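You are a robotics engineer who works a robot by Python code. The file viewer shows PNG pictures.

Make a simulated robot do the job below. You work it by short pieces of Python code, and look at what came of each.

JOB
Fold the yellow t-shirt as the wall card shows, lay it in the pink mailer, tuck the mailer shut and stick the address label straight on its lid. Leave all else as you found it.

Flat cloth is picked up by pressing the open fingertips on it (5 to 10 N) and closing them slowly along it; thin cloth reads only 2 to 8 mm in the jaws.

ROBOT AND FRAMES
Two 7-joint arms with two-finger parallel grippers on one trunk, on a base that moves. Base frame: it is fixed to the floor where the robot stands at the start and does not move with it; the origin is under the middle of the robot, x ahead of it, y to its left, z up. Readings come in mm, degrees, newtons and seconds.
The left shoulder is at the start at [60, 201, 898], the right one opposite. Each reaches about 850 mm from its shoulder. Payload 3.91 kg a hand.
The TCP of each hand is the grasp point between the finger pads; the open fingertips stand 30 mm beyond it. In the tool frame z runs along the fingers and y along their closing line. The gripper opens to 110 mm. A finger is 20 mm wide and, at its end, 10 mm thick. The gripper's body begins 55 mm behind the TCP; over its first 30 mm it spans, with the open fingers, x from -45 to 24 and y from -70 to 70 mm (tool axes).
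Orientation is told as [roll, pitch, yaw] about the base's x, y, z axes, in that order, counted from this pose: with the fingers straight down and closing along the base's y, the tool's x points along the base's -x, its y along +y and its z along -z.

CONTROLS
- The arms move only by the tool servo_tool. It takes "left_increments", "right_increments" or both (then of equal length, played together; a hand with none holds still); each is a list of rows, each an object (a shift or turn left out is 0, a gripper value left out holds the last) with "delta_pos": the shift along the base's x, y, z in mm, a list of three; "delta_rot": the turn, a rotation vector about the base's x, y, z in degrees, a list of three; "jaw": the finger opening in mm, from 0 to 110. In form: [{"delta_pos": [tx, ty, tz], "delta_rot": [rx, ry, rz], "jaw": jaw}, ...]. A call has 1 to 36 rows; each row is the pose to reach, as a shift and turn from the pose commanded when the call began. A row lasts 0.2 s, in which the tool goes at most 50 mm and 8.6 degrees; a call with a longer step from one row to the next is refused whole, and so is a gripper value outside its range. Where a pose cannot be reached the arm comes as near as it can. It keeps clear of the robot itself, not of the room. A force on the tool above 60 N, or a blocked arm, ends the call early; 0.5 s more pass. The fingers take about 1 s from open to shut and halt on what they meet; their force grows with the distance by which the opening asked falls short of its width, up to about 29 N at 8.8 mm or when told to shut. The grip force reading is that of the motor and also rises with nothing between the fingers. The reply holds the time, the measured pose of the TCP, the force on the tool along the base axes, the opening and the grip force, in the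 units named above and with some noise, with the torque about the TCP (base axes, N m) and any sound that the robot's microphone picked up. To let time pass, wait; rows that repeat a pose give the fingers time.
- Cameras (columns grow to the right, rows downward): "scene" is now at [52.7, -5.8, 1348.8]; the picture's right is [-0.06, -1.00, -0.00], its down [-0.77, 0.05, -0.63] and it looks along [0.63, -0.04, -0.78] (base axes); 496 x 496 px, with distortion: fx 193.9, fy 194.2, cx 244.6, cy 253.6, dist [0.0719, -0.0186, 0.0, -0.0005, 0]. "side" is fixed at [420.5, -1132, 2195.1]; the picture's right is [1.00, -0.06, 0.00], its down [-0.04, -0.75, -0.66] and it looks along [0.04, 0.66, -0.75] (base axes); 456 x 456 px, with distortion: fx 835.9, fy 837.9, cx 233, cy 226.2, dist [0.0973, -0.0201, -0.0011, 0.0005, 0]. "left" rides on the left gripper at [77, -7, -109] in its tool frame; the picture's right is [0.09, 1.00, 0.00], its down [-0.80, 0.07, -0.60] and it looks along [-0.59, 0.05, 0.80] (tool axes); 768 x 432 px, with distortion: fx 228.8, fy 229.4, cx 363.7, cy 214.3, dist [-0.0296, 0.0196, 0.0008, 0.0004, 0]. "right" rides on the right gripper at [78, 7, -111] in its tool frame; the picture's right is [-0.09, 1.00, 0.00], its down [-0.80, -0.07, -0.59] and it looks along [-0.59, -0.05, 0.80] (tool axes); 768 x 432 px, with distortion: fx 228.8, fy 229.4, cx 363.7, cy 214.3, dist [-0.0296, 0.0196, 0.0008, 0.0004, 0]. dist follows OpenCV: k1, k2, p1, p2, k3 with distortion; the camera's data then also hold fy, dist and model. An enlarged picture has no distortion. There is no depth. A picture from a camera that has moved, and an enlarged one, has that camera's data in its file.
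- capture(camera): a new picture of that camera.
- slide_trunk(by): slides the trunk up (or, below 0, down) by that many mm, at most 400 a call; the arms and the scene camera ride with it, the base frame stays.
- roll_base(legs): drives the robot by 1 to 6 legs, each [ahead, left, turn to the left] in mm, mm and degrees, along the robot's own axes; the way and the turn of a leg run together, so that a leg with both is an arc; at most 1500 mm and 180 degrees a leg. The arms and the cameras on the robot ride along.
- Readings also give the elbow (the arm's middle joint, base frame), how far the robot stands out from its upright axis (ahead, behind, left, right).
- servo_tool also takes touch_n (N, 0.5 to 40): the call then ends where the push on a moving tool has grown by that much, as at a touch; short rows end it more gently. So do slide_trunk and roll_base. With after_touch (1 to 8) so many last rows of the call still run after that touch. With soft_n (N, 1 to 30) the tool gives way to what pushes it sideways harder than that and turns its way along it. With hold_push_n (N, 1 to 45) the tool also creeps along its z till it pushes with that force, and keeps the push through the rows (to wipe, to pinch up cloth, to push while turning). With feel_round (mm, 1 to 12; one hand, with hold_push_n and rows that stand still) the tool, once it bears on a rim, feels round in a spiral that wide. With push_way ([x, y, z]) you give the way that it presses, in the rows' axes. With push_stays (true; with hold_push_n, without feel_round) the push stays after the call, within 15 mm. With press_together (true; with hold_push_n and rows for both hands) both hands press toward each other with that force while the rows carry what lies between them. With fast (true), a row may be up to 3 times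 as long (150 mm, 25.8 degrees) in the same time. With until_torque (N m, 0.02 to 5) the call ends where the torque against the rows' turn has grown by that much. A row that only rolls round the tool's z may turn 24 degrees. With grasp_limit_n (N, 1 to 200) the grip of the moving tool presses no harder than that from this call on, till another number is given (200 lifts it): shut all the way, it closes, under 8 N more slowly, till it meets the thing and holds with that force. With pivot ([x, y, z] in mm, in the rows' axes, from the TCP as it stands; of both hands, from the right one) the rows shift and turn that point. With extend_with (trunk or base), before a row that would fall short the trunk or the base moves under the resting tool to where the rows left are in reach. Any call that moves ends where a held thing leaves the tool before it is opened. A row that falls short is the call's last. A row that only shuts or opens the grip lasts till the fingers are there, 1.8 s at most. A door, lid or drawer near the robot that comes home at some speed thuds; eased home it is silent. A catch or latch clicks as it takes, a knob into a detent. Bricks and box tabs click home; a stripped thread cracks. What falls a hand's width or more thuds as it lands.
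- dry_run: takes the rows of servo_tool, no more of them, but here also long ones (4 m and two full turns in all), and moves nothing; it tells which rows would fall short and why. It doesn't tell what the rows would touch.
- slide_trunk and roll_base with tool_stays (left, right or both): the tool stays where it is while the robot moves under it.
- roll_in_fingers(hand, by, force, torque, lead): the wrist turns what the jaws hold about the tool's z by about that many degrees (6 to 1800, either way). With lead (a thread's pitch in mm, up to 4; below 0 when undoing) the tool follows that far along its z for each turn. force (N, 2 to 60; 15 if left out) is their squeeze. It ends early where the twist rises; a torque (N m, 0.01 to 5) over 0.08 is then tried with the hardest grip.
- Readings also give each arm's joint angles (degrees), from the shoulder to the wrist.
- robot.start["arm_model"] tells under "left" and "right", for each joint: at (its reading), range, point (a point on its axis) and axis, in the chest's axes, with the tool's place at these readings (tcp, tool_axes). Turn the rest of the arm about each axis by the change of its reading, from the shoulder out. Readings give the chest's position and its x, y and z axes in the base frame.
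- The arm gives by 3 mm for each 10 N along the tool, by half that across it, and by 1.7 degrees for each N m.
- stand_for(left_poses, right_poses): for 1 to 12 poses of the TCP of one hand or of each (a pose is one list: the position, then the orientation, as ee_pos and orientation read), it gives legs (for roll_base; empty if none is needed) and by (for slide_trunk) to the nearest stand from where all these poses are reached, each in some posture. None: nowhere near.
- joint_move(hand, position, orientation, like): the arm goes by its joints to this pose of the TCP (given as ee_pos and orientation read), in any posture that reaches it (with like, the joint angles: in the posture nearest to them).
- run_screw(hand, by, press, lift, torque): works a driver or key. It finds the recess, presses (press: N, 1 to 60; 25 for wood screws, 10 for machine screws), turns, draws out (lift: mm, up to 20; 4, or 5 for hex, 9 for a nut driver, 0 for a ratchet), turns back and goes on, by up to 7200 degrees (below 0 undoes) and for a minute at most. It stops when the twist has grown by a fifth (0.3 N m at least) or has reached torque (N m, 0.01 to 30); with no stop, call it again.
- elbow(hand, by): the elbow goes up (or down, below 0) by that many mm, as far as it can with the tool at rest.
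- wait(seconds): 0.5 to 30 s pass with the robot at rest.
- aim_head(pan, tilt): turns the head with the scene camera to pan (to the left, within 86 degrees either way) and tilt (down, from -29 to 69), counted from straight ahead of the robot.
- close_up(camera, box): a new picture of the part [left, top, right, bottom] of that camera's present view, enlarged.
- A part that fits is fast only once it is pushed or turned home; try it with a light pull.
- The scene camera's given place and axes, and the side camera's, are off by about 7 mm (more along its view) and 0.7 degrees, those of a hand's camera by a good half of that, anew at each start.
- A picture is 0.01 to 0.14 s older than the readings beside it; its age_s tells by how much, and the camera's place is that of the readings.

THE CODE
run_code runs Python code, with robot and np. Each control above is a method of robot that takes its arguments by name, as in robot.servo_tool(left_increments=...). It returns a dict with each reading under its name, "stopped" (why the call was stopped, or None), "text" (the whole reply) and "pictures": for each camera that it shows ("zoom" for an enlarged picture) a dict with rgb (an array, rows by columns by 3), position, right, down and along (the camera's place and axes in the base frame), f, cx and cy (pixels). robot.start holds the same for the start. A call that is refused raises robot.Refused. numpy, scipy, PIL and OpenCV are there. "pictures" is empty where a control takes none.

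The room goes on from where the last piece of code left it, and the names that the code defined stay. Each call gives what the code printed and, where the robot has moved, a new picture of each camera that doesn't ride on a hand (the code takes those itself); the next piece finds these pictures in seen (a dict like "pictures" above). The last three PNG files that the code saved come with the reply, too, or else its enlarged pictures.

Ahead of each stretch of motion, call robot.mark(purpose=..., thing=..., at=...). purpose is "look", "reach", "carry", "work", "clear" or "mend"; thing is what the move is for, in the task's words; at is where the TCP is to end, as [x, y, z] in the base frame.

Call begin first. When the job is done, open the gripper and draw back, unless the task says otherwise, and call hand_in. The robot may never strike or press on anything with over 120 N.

Request:
begin()

```text
The code runs in /workdir/runs/start0.
time: 0.0
left_ee_pos: [467.5, 124.6, 1079.6]
left_orientation: [0.0, 0.1, -0.1]
left_contact_force: [0.0, 0.0, 0.0]
left_ft_torque: [0.0, 0.0, 0.0]
left_finger_gap: 110.0
left_grasp_force: 0.1
left_joint angles: [-26.7, 25.3, 0.0, 58.8, -18.4, 104.5, 23.3]
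left_elbow: [189.0, 245.0, 1207.0]
right_ee_pos: [230.9, -427.2, 1032.3]
right_orientation: [0.1, 0.1, 0.0]
right_contact_force: [0.0, 0.0, 0.0]
right_ft_torque: [0.0, 0.0, 0.0]
right_finger_gap: 110.0
right_grasp_force: 0.0
right_joint angles: [40.0, -18.8, 6.7, 94.4, -14.5, 92.9, -35.6]
right_elbow: [-23.0, -245.0, 1222.0]
trunk travel left (down, up): [-342.0, 248.0]
robot x, y, heading: [2.0, 3.0, -0.1]
stands out: [520.0, 290.0, 320.0, 500.0]
chest position: [1.0, -0.4, 897.7]
chest axes: [[1.0, 0.0, -0.0011], [0.0, 1.0, 0.0005], [0.0011, -0.0005, 1.0]]
head pan, tilt: [-3.7, 50.8]
at 0 s; pictures: scene, side
```

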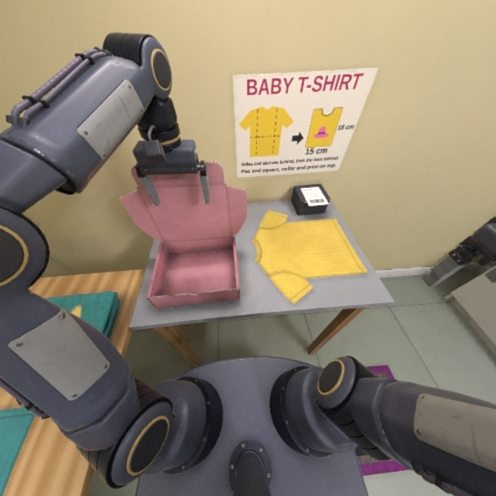

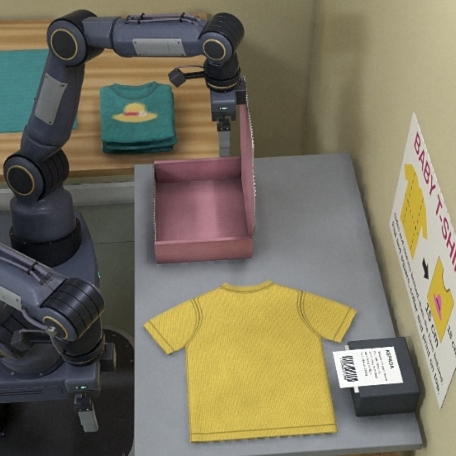

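```python
from PIL import Image
import cv2
print(robot.start.keys())
def sv(r,name,key='zoom'):
    p=r['pictures'][key]; Image.fromarray(np.asarray(p['rgb']).astype(np.uint8)).save(name); return p
r=robot.close_up(camera='scene',box=[225,55,385,185]); p=sv(r,'a.png'); print({k:v for k,v in p.items() if k!='rgb'}, p['rgb'].shape)
r=robot.close_up(camera='scene',box=[110,150,270,320]); p=sv(r,'b.png')
r=robot.close_up(camera='scene',box=[235,170,395,320]); p=sv(r,'c.png')
print(r['text'])
```

```text
dict_keys(['stopped', 'text', 'time', 'left_ee_pos', 'left_orientation', 'left_contact_force', 'left_ft_torque', 'left_finger_gap', 'left_grasp_force', 'left_joint angles', 'left_elbow', 'right_ee_pos', 'right_orientation', 'right_contact_force', 'right_ft_torque', 'right_finger_gap', 'right_grasp_force', 'right_joint angles', 'right_elbow', 'trunk travel left (down, up)', 'robot x, y, heading', 'stands out', 'chest position', 'chest axes', 'head pan, tilt', 'pictures', 'arm_model'])
{'position': array([  52.7,   -5.8, 1348.8]), 'right': array([-6.38e-02, -9.98e-01, -4.00e-04]), 'down': array([-0.7744,  0.0497, -0.6307]), 'along': array([ 0.6295, -0.0399, -0.776 ]), 'f': 620.6, 'cx': 62.0, 'cy': 655.5, 'age_s': 0.033} (496, 496, 3)
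3.20 times; it has an f, cx and cy of its own
at 0 s; pictures: a.png, b.png, c.png
```

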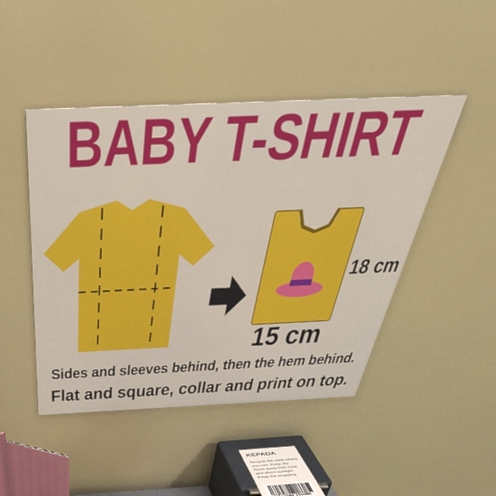

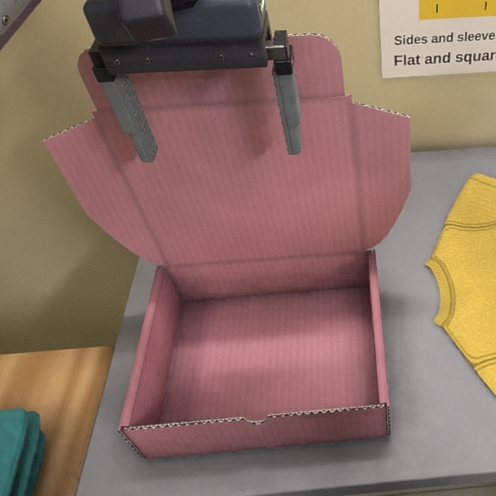

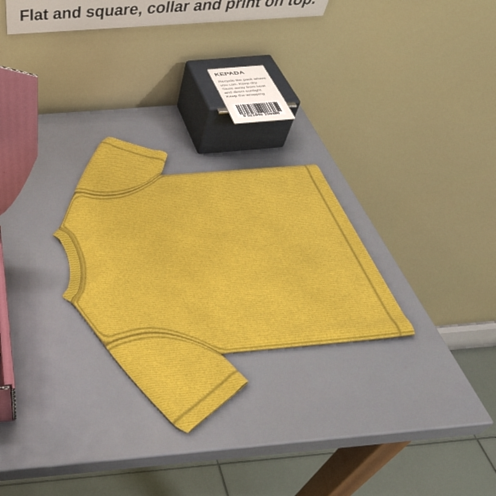

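```python
r=robot.close_up(camera='side',box=[130,60,290,280]); pa=sv(r,'a.png');print({k:v for k,v in pa.items() if k!='rgb'}, pa['rgb'].shape)
r=robot.close_up(camera='side',box=[130,230,370,456]); pb=sv(r,'b.png');print({k:v for k,v in pb.items() if k!='rgb'}, pb['rgb'].shape)
r=robot.close_up(camera='side',box=[320,320,430,430]); pc=sv(r,'c.png');print({k:v for k,v in pc.items() if k!='rgb'}, pc['rgb'].shape)
print(robot.start['arm_model'])
```

```text
{'position': array([  420.5, -1132. ,  2195.1]), 'right': array([ 0.9983, -0.0576,  0.    ]), 'down': array([-0.0433, -0.7507, -0.6592]), 'along': array([ 0.0379,  0.6581, -0.752 ]), 'f': 1743.2, 'cx': 275.8, 'cy': 344.1, 'age_s': 0.105} (456, 456, 3)
{'position': array([  420.5, -1132. ,  2195.1]), 'right': array([ 0.9983, -0.0576,  0.    ]), 'down': array([-0.0433, -0.7507, -0.6592]), 'along': array([ 0.0379,  0.6581, -0.752 ]), 'f': 1591.5, 'cx': 195.7, 'cy': 12.4, 'age_s': 0.105} (456, 456, 3)
{'position': array([  420.5, -1132. ,  2195.1]), 'right': array([ 0.9983, -0.0576,  0.    ]), 'down': array([-0.0433, -0.7507, -0.6592]), 'along': array([ 0.0379,  0.6581, -0.752 ]), 'f': 3489.0, 'cx': -361.0, 'cy': -387.9, 'age_s': 0.105} (456, 456, 3)
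{'left': {'at': [-26.74, 25.31, -0.03, 58.76, -18.43, 104.49, 23.33], 'range': [[-129.0, 129.0], [-84.0, 118.0], [-147.0, 147.0], [2.0, 152.0], [-164.0, 164.0], [-115.0, 115.0], [-172.0, 172.0]], 'point': [[59.2, 146.6, -151.0], [59.0, 201.8, 0.2], [97.6, 215.0, 93.0], [187.7, 245.7, 309.6], [276.4, 207.3, 334.7], [464.9, 125.8, 388.1], [465.0, 125.7, 318.1]], 'axis': [[-0.001, 0.3433, 0.9392], [0.4502, 0.8388, -0.3061], [-0.3808, -0.1297, -0.9155], [0.4497, 0.8391, -0.306], [-0.8883, 0.3844, -0.2514], [0.3971, 0.9178, 0.0], [-0.0012, 0.0005, 1.0]], 'slides': [False, False, False, False, False, False, False], 'tcp': [465.1, 125.7, 183.1], 'tool_axes': [[-1.0, 0.0012, -0.0012], [0.0012, 1.0, -0.0005], [0.0012, -0.0005, -1.0]]}, 'right': {'at': [39.97, -18.8, 6.68, 94.42, -14.48, 92.89, -35.58], 'range': [[-129.0, 129.0], [-84.0, 118.0], [-147.0, 147.0], [2.0, 152.0], [-164.0, 164.0], [-115.0, 115.0], [-172.0, 172.0]], 'point': [[59.2, -145.9, -150.8], [59.0, -201.0, 0.4], [33.9, -214.1, 97.7], [-24.8, -244.8, 324.9], [56.2, -302.9, 330.0], [228.5, -426.3, 340.8], [228.5, -426.3, 270.8]], 'axis': [[0.001, 0.3425, -0.9395], [0.6422, 0.72, 0.2631], [-0.2481, -0.1296, 0.96], [0.5535, 0.7944, 0.2503], [0.8118, -0.5817, 0.051], [0.5824, 0.8129, 0.0006], [0.0008, 0.0002, -1.0]], 'slides': [False, False, False, False, False, False, False], 'tcp': [228.6, -426.3, 135.8], 'tool_axes': [[-1.0, 0.0007, -0.0008], [0.0007, 1.0, 0.0002], [0.0008, 0.0002, -1.0]]}}
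at 0 s; pictures: a.png, b.png, c.png
```

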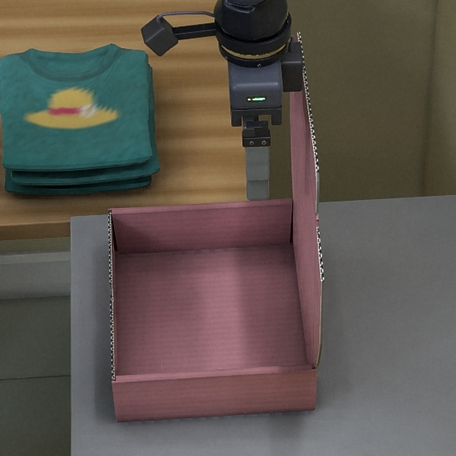

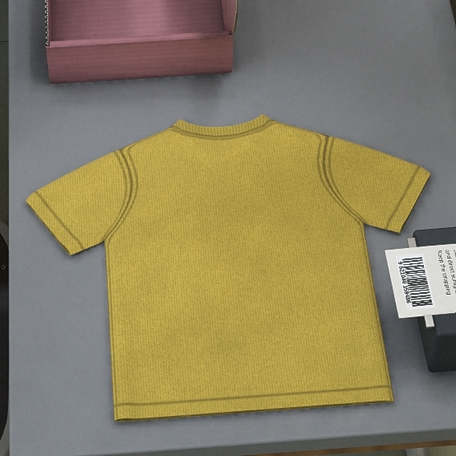

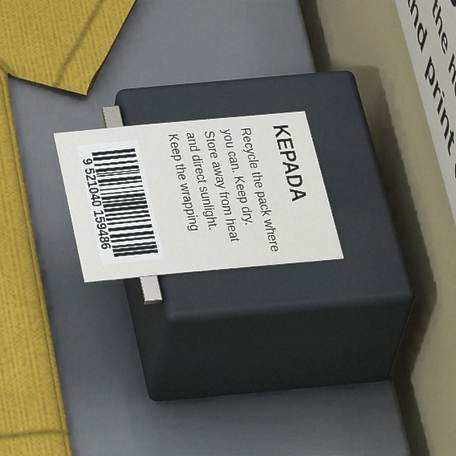

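```python
r=robot.capture(camera='left'); pl=sv(r,'a.png','left');print({k:v for k,v in pl.items() if k!='rgb'})
r=robot.capture(camera='right'); pr=sv(r,'b.png','right');print({k:v for k,v in pr.items() if k!='rgb'})
r=robot.capture(camera='scene'); ps=r['pictures']['scene'];print({k:v for k,v in ps.items() if k!='rgb'})
```

```text
{'position': array([ 390.5,  117.1, 1188.5]), 'right': array([-8.630e-02,  9.962e-01, -3.000e-04]), 'down': array([0.8011, 0.0696, 0.5945]), 'along': array([ 0.5923,  0.0511, -0.8041]), 'f': 228.8, 'cx': 363.7, 'cy': 214.3, 'fy': 229.4, 'dist': array([-0.0296,  0.0196,  0.0008,  0.0004,  0.    ]), 'model': 'radial', 'age_s': 0.033}
{'position': array([ 152.8, -420.2, 1143.9]), 'right': array([8.910e-02, 9.961e-01, 5.000e-04]), 'down': array([ 0.8012, -0.072 ,  0.5942]), 'along': array([ 0.5918, -0.0525, -0.8044]), 'f': 228.8, 'cx': 363.7, 'cy': 214.3, 'fy': 229.4, 'dist': array([-0.0296,  0.0196,  0.0008,  0.0004,  0.    ]), 'model': 'radial', 'age_s': 0.035}
{'position': array([  52.7,   -5.8, 1348.8]), 'right': array([-6.38e-02, -9.98e-01, -4.00e-04]), 'down': array([-0.7744,  0.0497, -0.6307]), 'along': array([ 0.6295, -0.0399, -0.776 ]), 'f': 193.9, 'cx': 244.6, 'cy': 253.6, 'fy': 194.2, 'dist': array([ 0.0719, -0.0186,  0.    , -0.0005,  0.    ]), 'model': 'radial', 'age_s': 0.033}
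at 0 s; pictures: a.png, b.png
```

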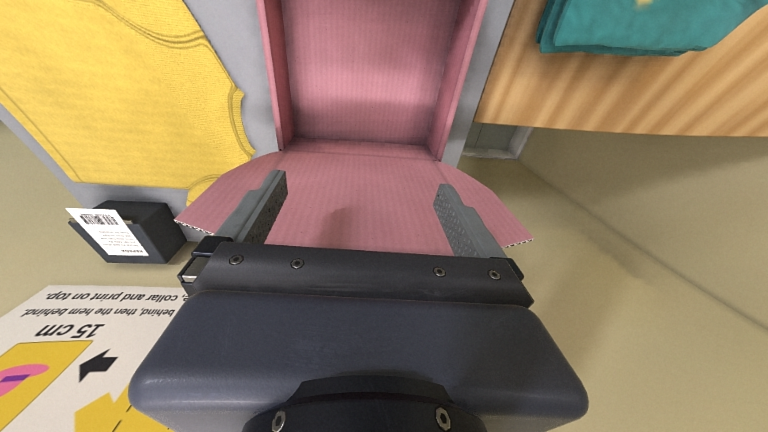

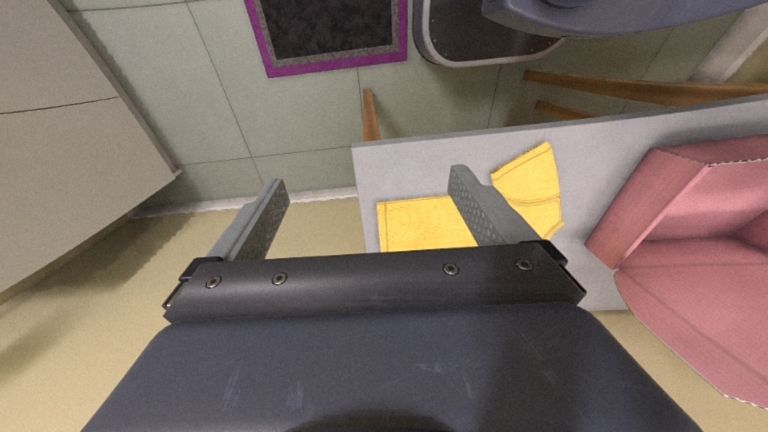

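```python
from PIL import ImageDraw
def ray(p,u,v):
    fx=p['f']; fy=p.get('fy',fx)
    if 'dist' in p:
        K=np.array([[fx,0,p['cx']],[0,fy,p['cy']],[0,0,1.]])
        xy=cv2.undistortPointsIter(np.array([[[u,v]]],float),K,np.array(p['dist'],float),None,None,(cv2.TERM_CRITERIA_COUNT,50,1e-9))[0,0]
    else: xy=np.array([(u-p['cx'])/fx,(v-p['cy'])/fy])
    d=np.array(p['along'])+xy[0]*np.array(p['right'])+xy[1]*np.array(p['down'])
    return np.array(p['position'],float),d/np.linalg.norm(d)
def onz(p,u,v,z):
    o,d=ray(p,u,v); return o+d*(z-o[2])/d[2]
def proj(p,X):
    X=np.atleast_2d(np.array(X,float))-np.array(p['position'])
    x=X@np.array(p['right']); y=X@np.array(p['down']); z=X@np.array(p['along'])
    x=x/z;y=y/z
    if 'dist' in p:
        k1,k2,p1,p2,k3=p['dist']; r2=x*x+y*y; s=1+k1*r2+k2*r2**2+k3*r2**3
        x,y=x*s+2*p1*x*y+p2*(r2+2*x*x), y*s+p1*(r2+2*y*y)+2*p2*x*y
    return np.stack([p['cx']+p['f']*x,p['cy']+p.get('fy',p['f'])*y],1)
def tri(*obs):
    A=np.zeros((3,3));b=np.zeros(3);R=[]
    for p,u,v in obs:
        o,d=ray(p,u,v);M=np.eye(3)-np.outer(d,d);A+=M;b+=M@o;R.append((o,M))
    X=np.linalg.solve(A,b); return np.round(X,1),[round(float(np.linalg.norm(M@(X-o))),1) for o,M in R]
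def zoom(cam,box,name=None,scale=2,grid=True):
    r=robot.close_up(camera=cam,box=box);p=r['pictures']['zoom']
    if name: show(p,name,scale,grid)
    return p
def show(p,name,scale=2,grid=True,pts=None):
    im=Image.fromarray(np.asarray(p['rgb']).astype(np.uint8)); w,h=im.size
    im=im.resize((int(w*scale),int(h*scale)),Image.LANCZOS); d=ImageDraw.Draw(im)
    if grid:
        for x in range(0,w,50): d.line([( (x+.5)*scale,0),((x+.5)*scale,8)],fill=(255,0,0)); d.text(((x+.5)*scale+2,8),str(x),fill=(255,0,0))
        for y in range(0,h,50): d.line([(0,(y+.5)*scale),(8,(y+.5)*scale)],fill=(255,0,0)); d.text((10,(y+.5)*scale-5),str(y),fill=(255,0,0))
    if pts is not None:
        for u,v in proj(p,pts): 
            u=(u+.5)*scale;v=(v+.5)*scale;d.ellipse([u-3,v-3,u+3,v+3],outline=(0,0,255))
    im.save(name)
def ortho(p,z,x0,x1,y0,y1,name=None,s=2.0,step=50):
    # top view: up = +x, left = +y
    W=int((y1-y0)*s);H=int((x1-x0)*s)
    yy,xx=np.meshgrid(y1-(np.arange(W)+.5)/s,x1-(np.arange(H)+.5)/s)
    uv=proj(p,np.stack([xx.ravel(),yy.ravel(),np.full(xx.size,z)],1)).reshape(H,W,2).astype(np.float32)
    im=cv2.remap(np.asarray(p['rgb']).astype(np.uint8),uv[...,0],uv[...,1],cv2.INTER_CUBIC)
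    if name:
        I=Image.fromarray(im);d=ImageDraw.Draw(I)
        for x in np.arange(np.ceil(x0/step)*step,x1,step):
            d.text((2,(x1-x)*s-10),'x%d'%x,fill=(255,0,0))
            for y in np.arange(np.ceil(y0/step)*step,y1,step):
                u=(y1-y)*s;v=(x1-x)*s;d.line([(u-4,v),(u+4,v)],fill=(0,0,255));d.line([(u,v-4),(u,v+4)],fill=(0,0,255))
        for y in np.arange(np.ceil(y0/step)*step,y1,step): d.text(((y1-y)*s+2,2),'y%d'%y,fill=(255,0,0))
        I.save(name)
    return im
sc1=zoom('scene',[235,170,395,330],'a.png')
sd1=zoom('side',[130,230,370,456],'b.png')
show(pl,'c.png',1.5)
```

```text
at 0 s; pictures: a.png, b.png, c.png
```

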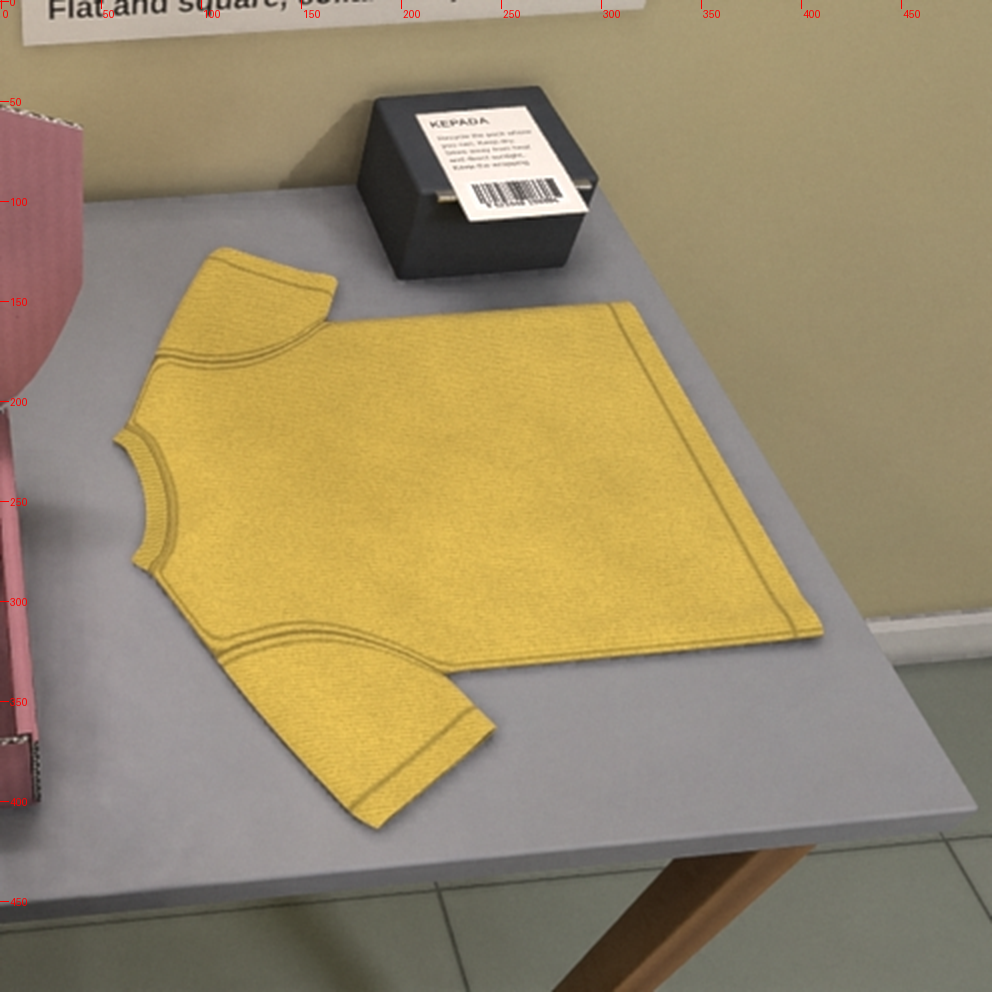

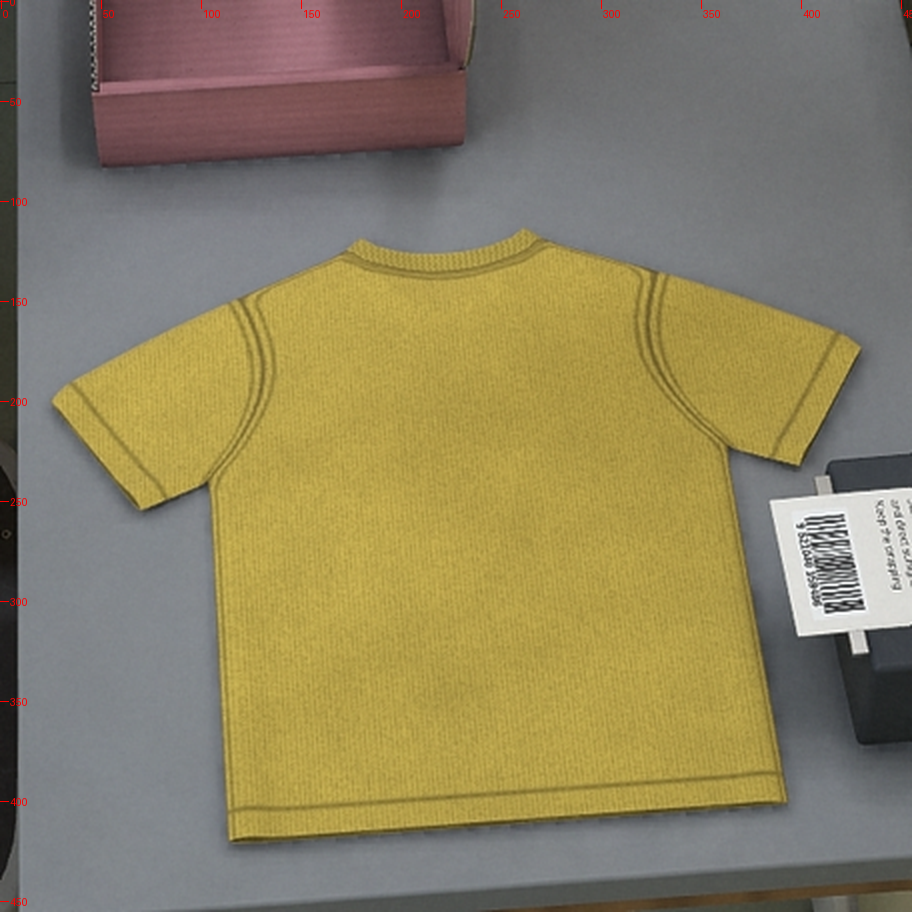

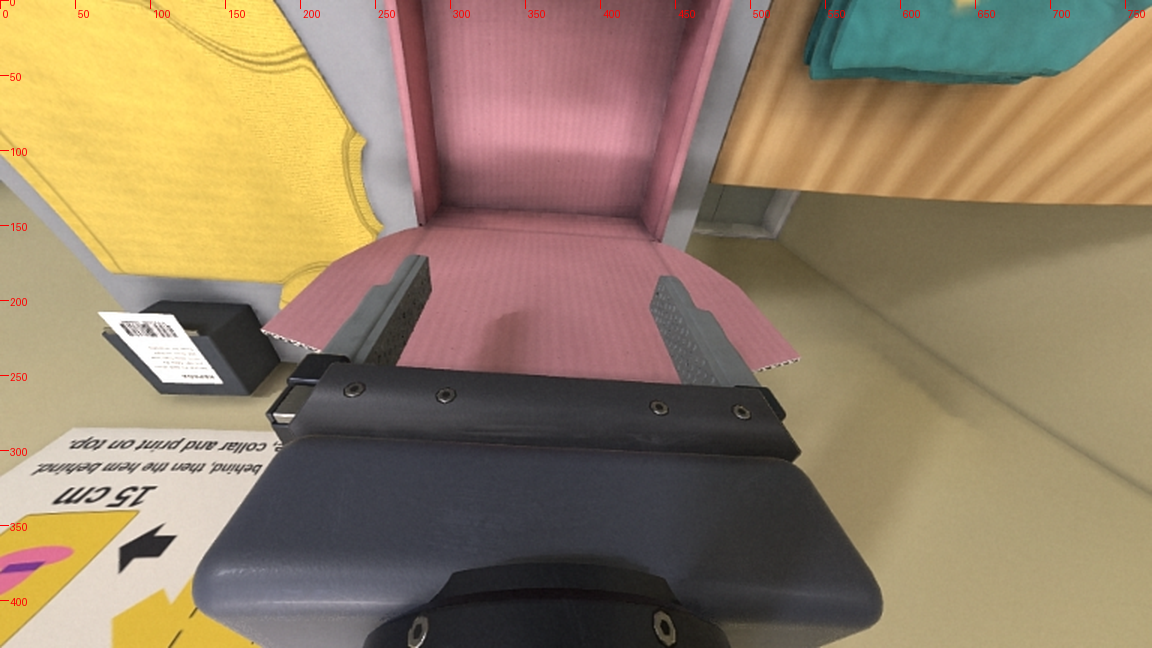

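```python
h=lambda u,v,s=2:(u/s-.5,v/s-.5)
P={'hemN':((823,632),(230,839)),'hemF':((633,302),(787,801)),'pitN':((445,671),(210,483)),'pitF':((328,321),(728,446)),
'slvN_top':((377,828),(52,401)),'slvN_bot':((496,727),(141,510)),'slvF_top':((222,246),(861,349)),'slvF_bot':((337,278),(800,465)),
'colN':((133,561),(361,238)),'colF':((113,439),(526,228)),'lab1':((469,221),(770,500)),'lab2':((588,211),(799,636))}
for k,(a,b) in P.items(): print(k,tri((sc1,*h(*a)),(sd1,*h(*b))))
print('L colN',tri((pl,*h(363,135,1.5)),(sd1,*h(361,238))),tri((pl,*h(363,135,1.5)),(sc1,*h(133,561))))
print('L colF',tri((pl,*h(382,227,1.5)),(sd1,*h(526,228))),tri((pl,*h(382,227,1.5)),(sc1,*h(113,439))))
print('L hemF',tri((pl,*h(96,270,1.5)),(sd1,*h(787,801))),tri((pl,*h(96,270,1.5)),(sc1,*h(633,302))))
print('R hemN',tri((pr,377,202),(sd1,*h(230,839))),tri((pr,377,202),(sc1,*h(823,632))))
print('R slv',tri((pr,549,142),(sd1,*h(52,401))),tri((pr,549,142),(sc1,*h(377,828))))
print('R slvb',tri((pr,490,174),(sd1,*h(141,510))),tri((pr,490,174),(sc1,*h(496,727))))
```

```text
hemN (array([ 385.1, -426. ,  811.3]), [1.0, 1.0])
hemF (array([ 650.8, -420.4,  809.4]), [1.0, 1.0])
pitN (array([ 378.8, -222.8,  804.7]), [0.3, 0.3])
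pitF (array([ 649. , -215.3,  805.8]), [1.3, 1.3])
slvN_top (array([ 295.8, -167.5,  804.4]), [0.9, 0.9])
slvN_bot (array([ 343.2, -238.8,  807.3]), [0.2, 0.2])
slvF_top (array([ 728.4, -156.9,  806.4]), [2.7, 2.7])
slvF_bot (array([ 685.5, -229.4,  809. ]), [3.2, 3.2])
colN (array([464.2, -67. , 801.6]), [0.6, 0.6])
colF (array([556.2, -64.4, 802.1]), [0.8, 0.8])
lab1 (array([ 654.6, -293.8,  877.3]), [2.4, 2.4])
lab2 (array([ 658. , -370.1,  878.3]), [2.6, 2.6])
L colN (array([461.7, -64.3, 797.9]), [3.0, 3.0]) (array([459.2, -64.5, 804.2]), [3.0, 3.0])
L colF (array([555.6, -63.2, 799.2]), [0.4, 0.4]) (array([554.6, -62.8, 803.2]), [1.5, 1.5])
L hemF (array([ 645.3, -421.7,  806.6]), [5.2, 5.2]) (array([ 635. , -408.3,  819.7]), [4.0, 4.0])
R hemN (array([ 384.2, -416.9,  793.7]), [0.7, 0.7]) (array([ 374.6, -416.8,  819.3]), [5.6, 5.6])
R slv (array([ 294.6, -154.7,  798. ]), [6.4, 6.4]) (array([ 287.3, -163.3,  819.4]), [0.9, 0.9])
R slvb (array([ 342.7, -227.2,  795.4]), [3.5, 3.5]) (array([ 335.6, -234.3,  816.4]), [2.6, 2.6])
at 0 s; pictures: none, as the robot has not moved
```

```python
ortho(sd1,803,260,780,-460,60,'a.png',s=1.8)
sc2=zoom('scene',[110,155,260,315],'b.png')
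sd2=zoom('side',[140,70,290,270],'c.png')
```

```text
at 0 s; pictures: a.png, b.png, c.png
```

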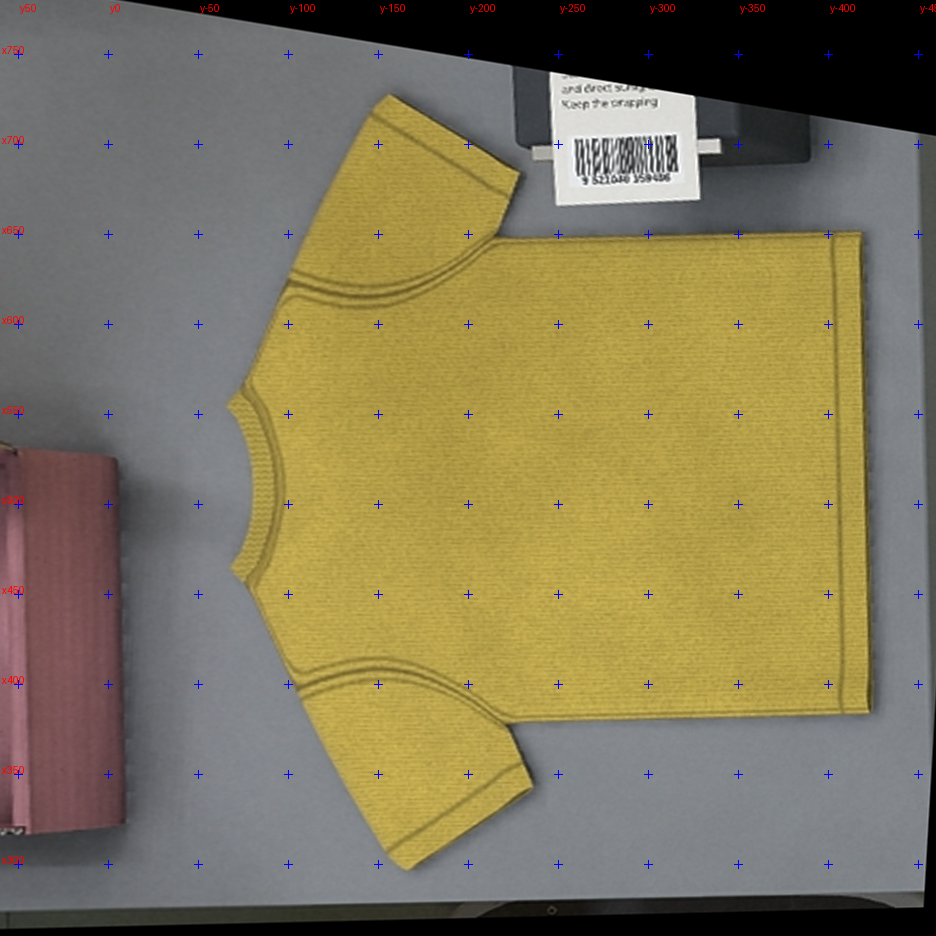

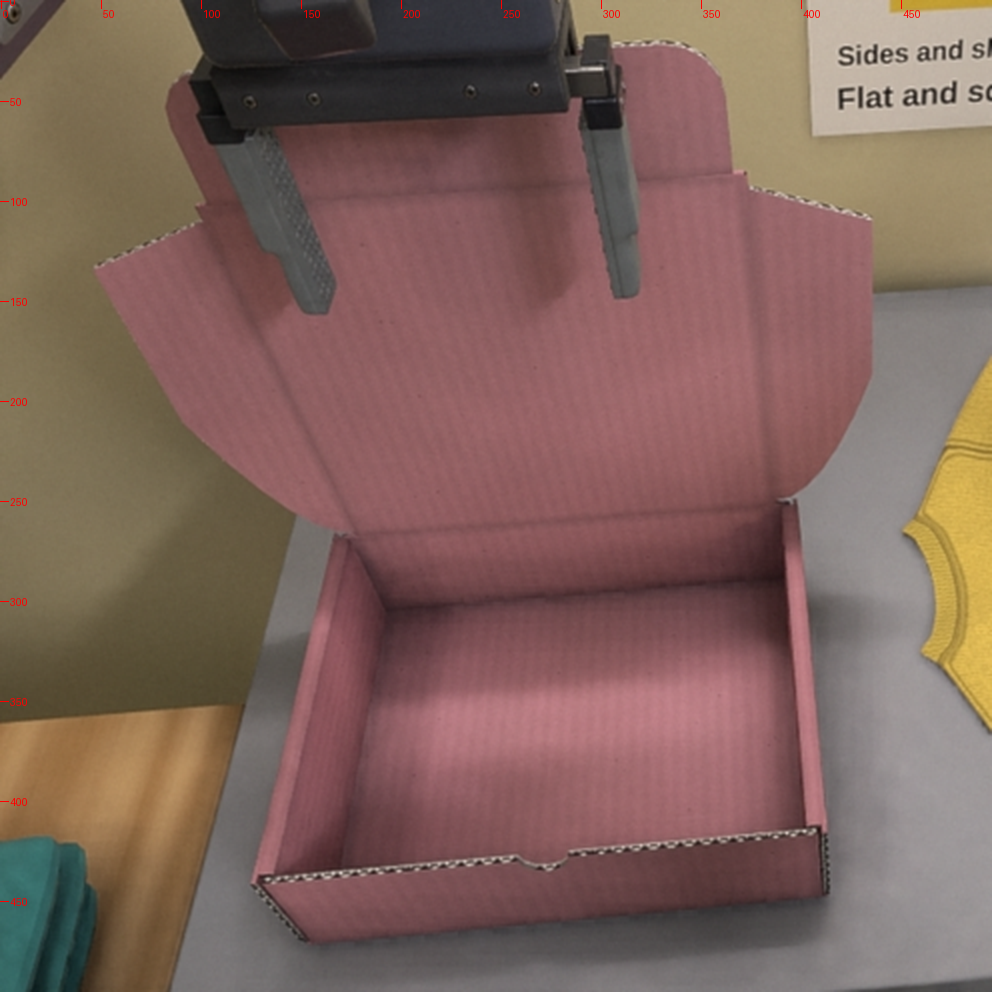

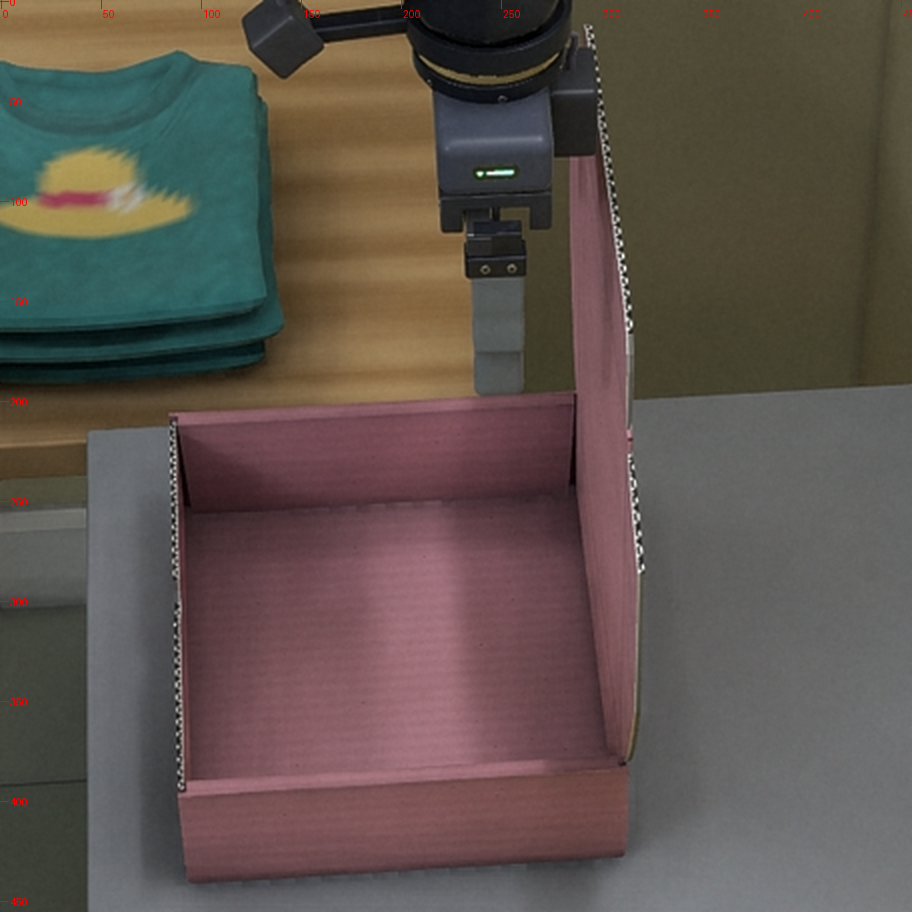

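```python
B={'FR_top':((823,827),(180,793)),'FR_bot':((828,893),(187,881)),'FL_top':((254,883),(170,413)),'BR_top':((796,500),(627,764)),'BL_top':((335,535),(577,394)),
'in_BL':((386,609),(572,490)),'flapR_tip':((872,219),(640,572)),'lidR':((746,172),(631,440)),'flapR_top':((750,187),(632,455))}
for k,(a,b) in B.items(): print(k,tri((sc2,*h(*a)),(sd2,*h(*b))))
print('flapR tip',tri((sc2,*h(872,219)),(pl,*h(262,331,1.5))))
print('flapL tip',tri((sc2,*h(95,267)),(pl,*h(800,359,1.5))))
print('BR',tri((sc2,*h(796,500)),(pl,*h(418,225,1.5))),tri((sd2,*h(627,764)),(pl,*h(418,225,1.5))))
print('BL',tri((sc2,*h(335,535)),(pl,*h(661,241,1.5))),tri((sd2,*h(577,394)),(pl,*h(661,241,1.5))))
for n,(u,v) in {'lidL':(197,207),'lidR':(746,172),'tuckTR':(660,42),'tuckR':(722,80),'tuckR0':(733,172),'tuckL':(167,105),'tuckL0':(206,205),'flapL':(95,267),'flapL2':(185,420),'flapR':(872,219),'flapR2':(872,372),'flapR3':(806,488),'flapL0':(203,222),'flapR0':(750,187),'hingeL':(355,535),'hingeR':(778,505)}.items():
    o,d=ray(sc2,*h(u,v)); print(n,np.round(o+d*(522-o[0])/d[0],1))
z1=zoom('scene',[140,275,200,320],'a.png'); z2=zoom('scene',[200,225,260,310],'b.png'); z3=zoom('side',[145,190,265,275],'c.png')
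```

```text
FR_top (array([322. ,  -6.5, 864.2]), [0.1, 0.1])
FR_bot (array([320.8,  -7.3, 801.4]), [0.2, 0.2])
FL_top (array([315. , 245.2, 857.8]), [1.4, 1.4])
BR_top (array([ 5.258e+02, -8.000e-01,  8.643e+02]), [0.1, 0.1])
BL_top (array([519.4, 249.3, 859. ]), [1.4, 1.4])
in_BL (array([516.4, 240. , 799.1]), [0.5, 0.5])
flapR_tip (array([ 525.7,  -42.5, 1037.8]), [1.5, 1.5])
lidR (array([ 525.5,   11.1, 1062.5]), [2.0, 2.0])
flapR_top (array([ 526. ,    9.9, 1054.9]), [2.1, 2.1])
flapR tip (array([ 529.1,  -40.6, 1033.3]), [3.3, 3.3])
flapL tip (array([ 528.7,  299.1, 1024.9]), [3.2, 3.2])
BR (array([5.241e+02, 8.000e-01, 8.643e+02]), [2.0, 2.0]) (array([525.1,   1.5, 860.8]), [0.9, 0.9])
BL (array([520.2, 248. , 859.5]), [2.3, 2.3]) (array([518.8, 244.1, 862.6]), [0.4, 0.4])
lidL [ 522.   241.9 1059.2]
lidR [ 522.    12.2 1066.4]
tuckTR [ 522.    41.2 1122.5]
tuckR [ 522.    18.8 1106.6]
tuckR0 [ 522.    17.6 1066.6]
tuckL [ 522.   235.  1103.8]
tuckL0 [ 522.   237.9 1060. ]
flapL [ 522.   296.5 1032.1]
flapL2 [522.  295.4 943.8]
flapR [ 522.   -41.2 1041.6]
flapR2 [522.  -41.8 955.8]
flapR3 [522.   -6.6 877.2]
flapL0 [ 522.   242.4 1052.1]
flapR0 [ 522.    11.  1059.3]
hingeL [522.  240.9 856.9]
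hingeR [522.    9.2 865.1]
at 0 s; pictures: a.png, b.png, c.png
```

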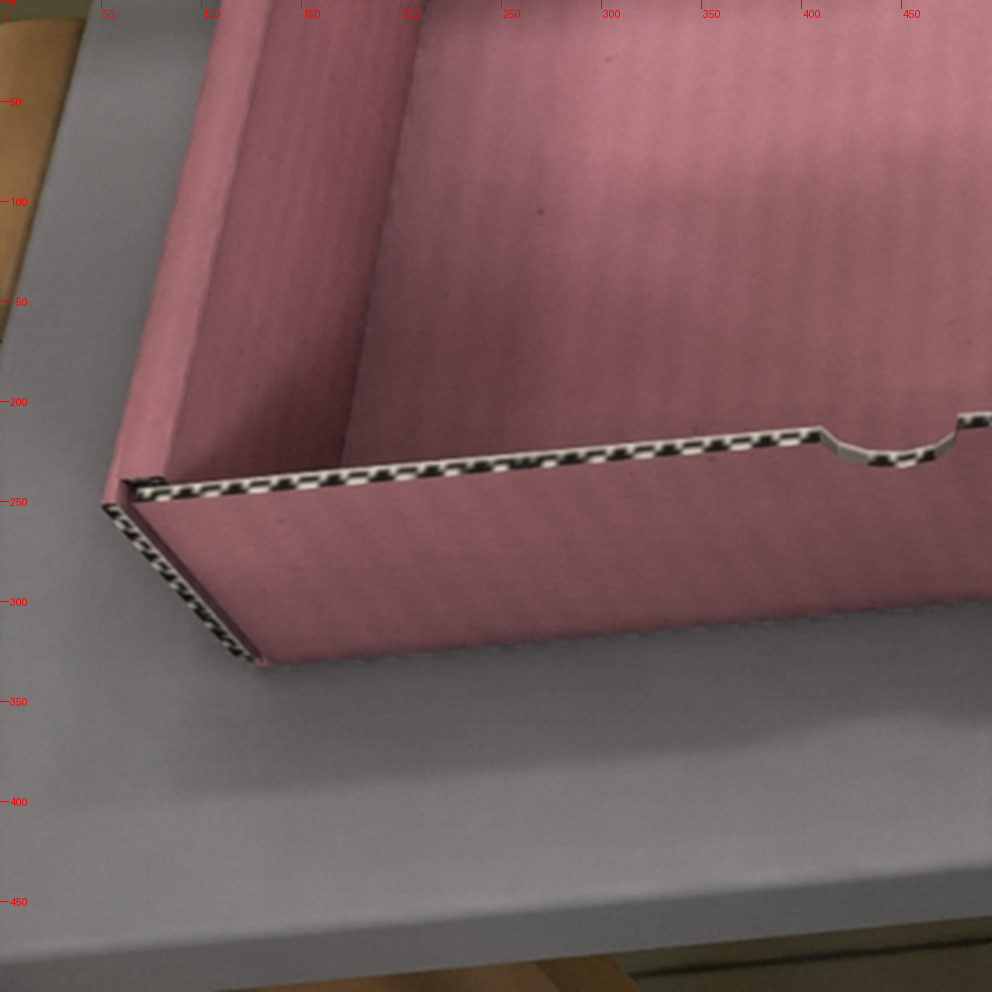

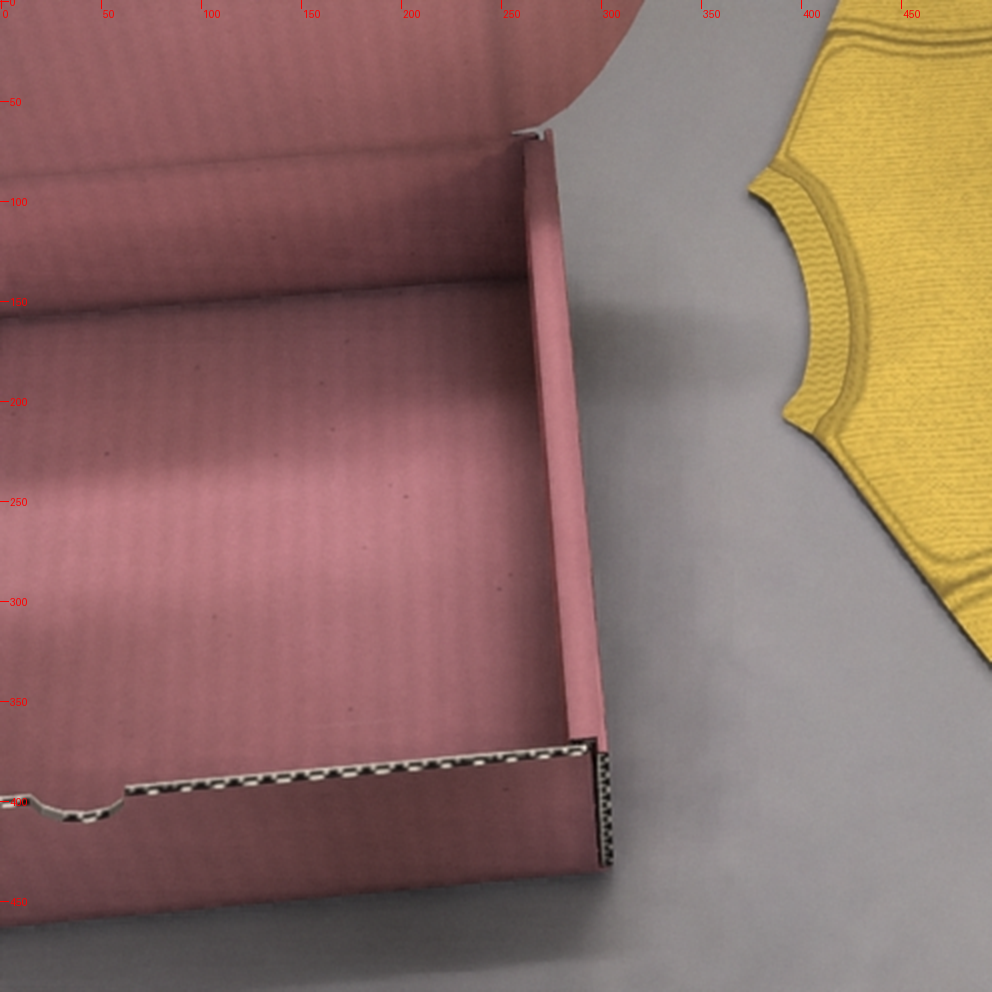

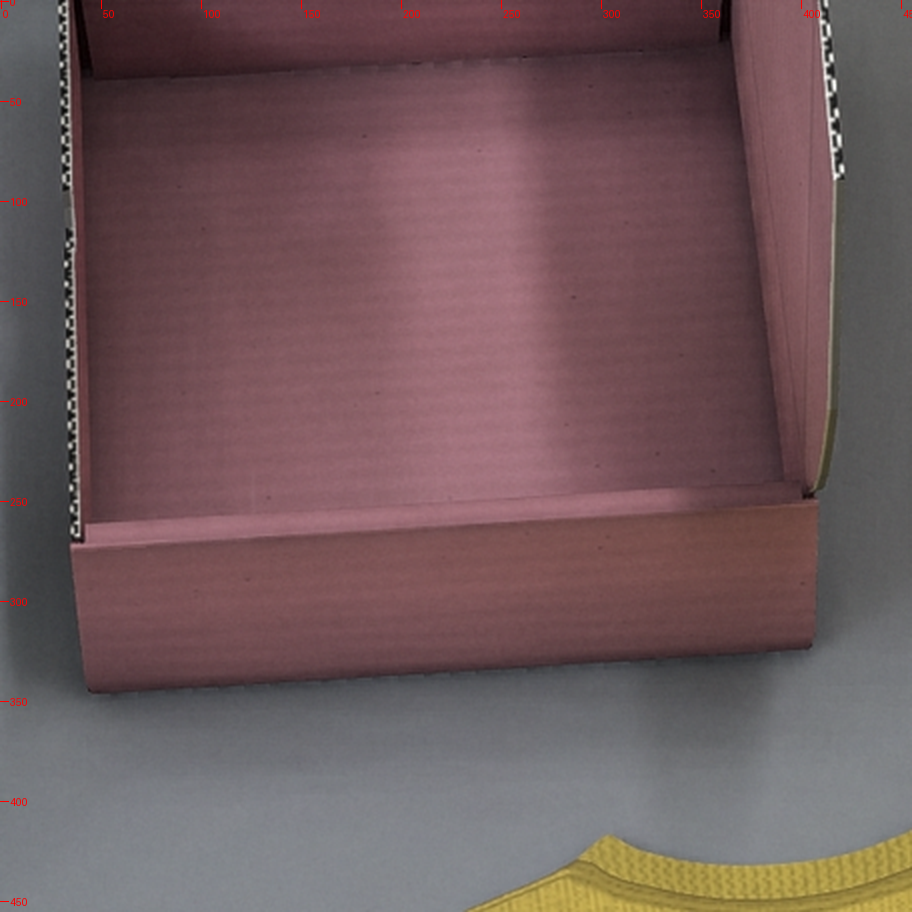

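```python
for n,(u,v) in {'legfoot':(367,90),'legL':(527,76),'legB':(538,106),'matA':(269,77),'matB':(406,61),'wallfloor':(330,196),'cab':(180,172)}.items(): print(n,np.round(onz(pr,u,v,0)))
for n,(u,v) in {'baseC':(430,60),'baseF':(480,66),'baseF2':(540,55),'baseS':(414,20)}.items(): print(n,np.round(onz(pr,u,v,100)),np.round(onz(pr,u,v,250)))
print('table corner',onz(pr,352,143,800),onz(sc1,*h(976,806),800),onz(sc1,*h(597,185),800),onz(sc1,*h(100,202),800))
sd3=zoom('side',[320,320,430,430],'a.png'); sc3=zoom('scene',[285,175,340,225],'b.png')
show(pr,'c.png',1.5)
L=[[325,-180,830,0,0,-90],[560,-180,835,0,30,-90],[700,-170,830,0,0,-90],[470,-170,835,0,-30,-90]]
R_=[[405,-408,830,0,0,90],[480,-408,835,0,30,90],[630,-408,830,0,0,90],[550,-408,835,0,-30,90]]
print(robot.stand_for(left_poses=L,right_poses=R_))
```

```text
legfoot [ 310. -419.    0.]
legL [317. 276.   0.]
legB [444. 367.   0.]
matA [ 221. -839.    0.]
matB [ 216. -247.    0.]
wallfloor [ 844. -680.    0.]
cab [  614. -1480.     0.]
baseC [ 215. -171.  100.] [ 206. -207.  250.]
baseF [252.  23. 100.] [237. -41. 250.]
baseF2 [237. 240. 100.] [225. 145. 250.]
baseS [  92. -237.  100.] [ 101. -263.  250.]
table corner [ 270.00140479 -448.40893446  800.        ] [ 289.53114117 -462.91456192  800.        ] [ 793.1385348 -447.2118315  800.       ] [796.33923397 -75.06938195 800.        ]
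{'stopped': None, 'text': 'legs: [[150.0, -75.0, 0.0], [0.0, 0.0, -15.0]]\nby: 0.0', 'legs': [[150.0, -75.0, 0.0], [0.0, 0.0, -15.0]], 'by': 0.0, 'pictures': {}}
at 0 s; pictures: scene, side, a.png, b.png, c.png
```

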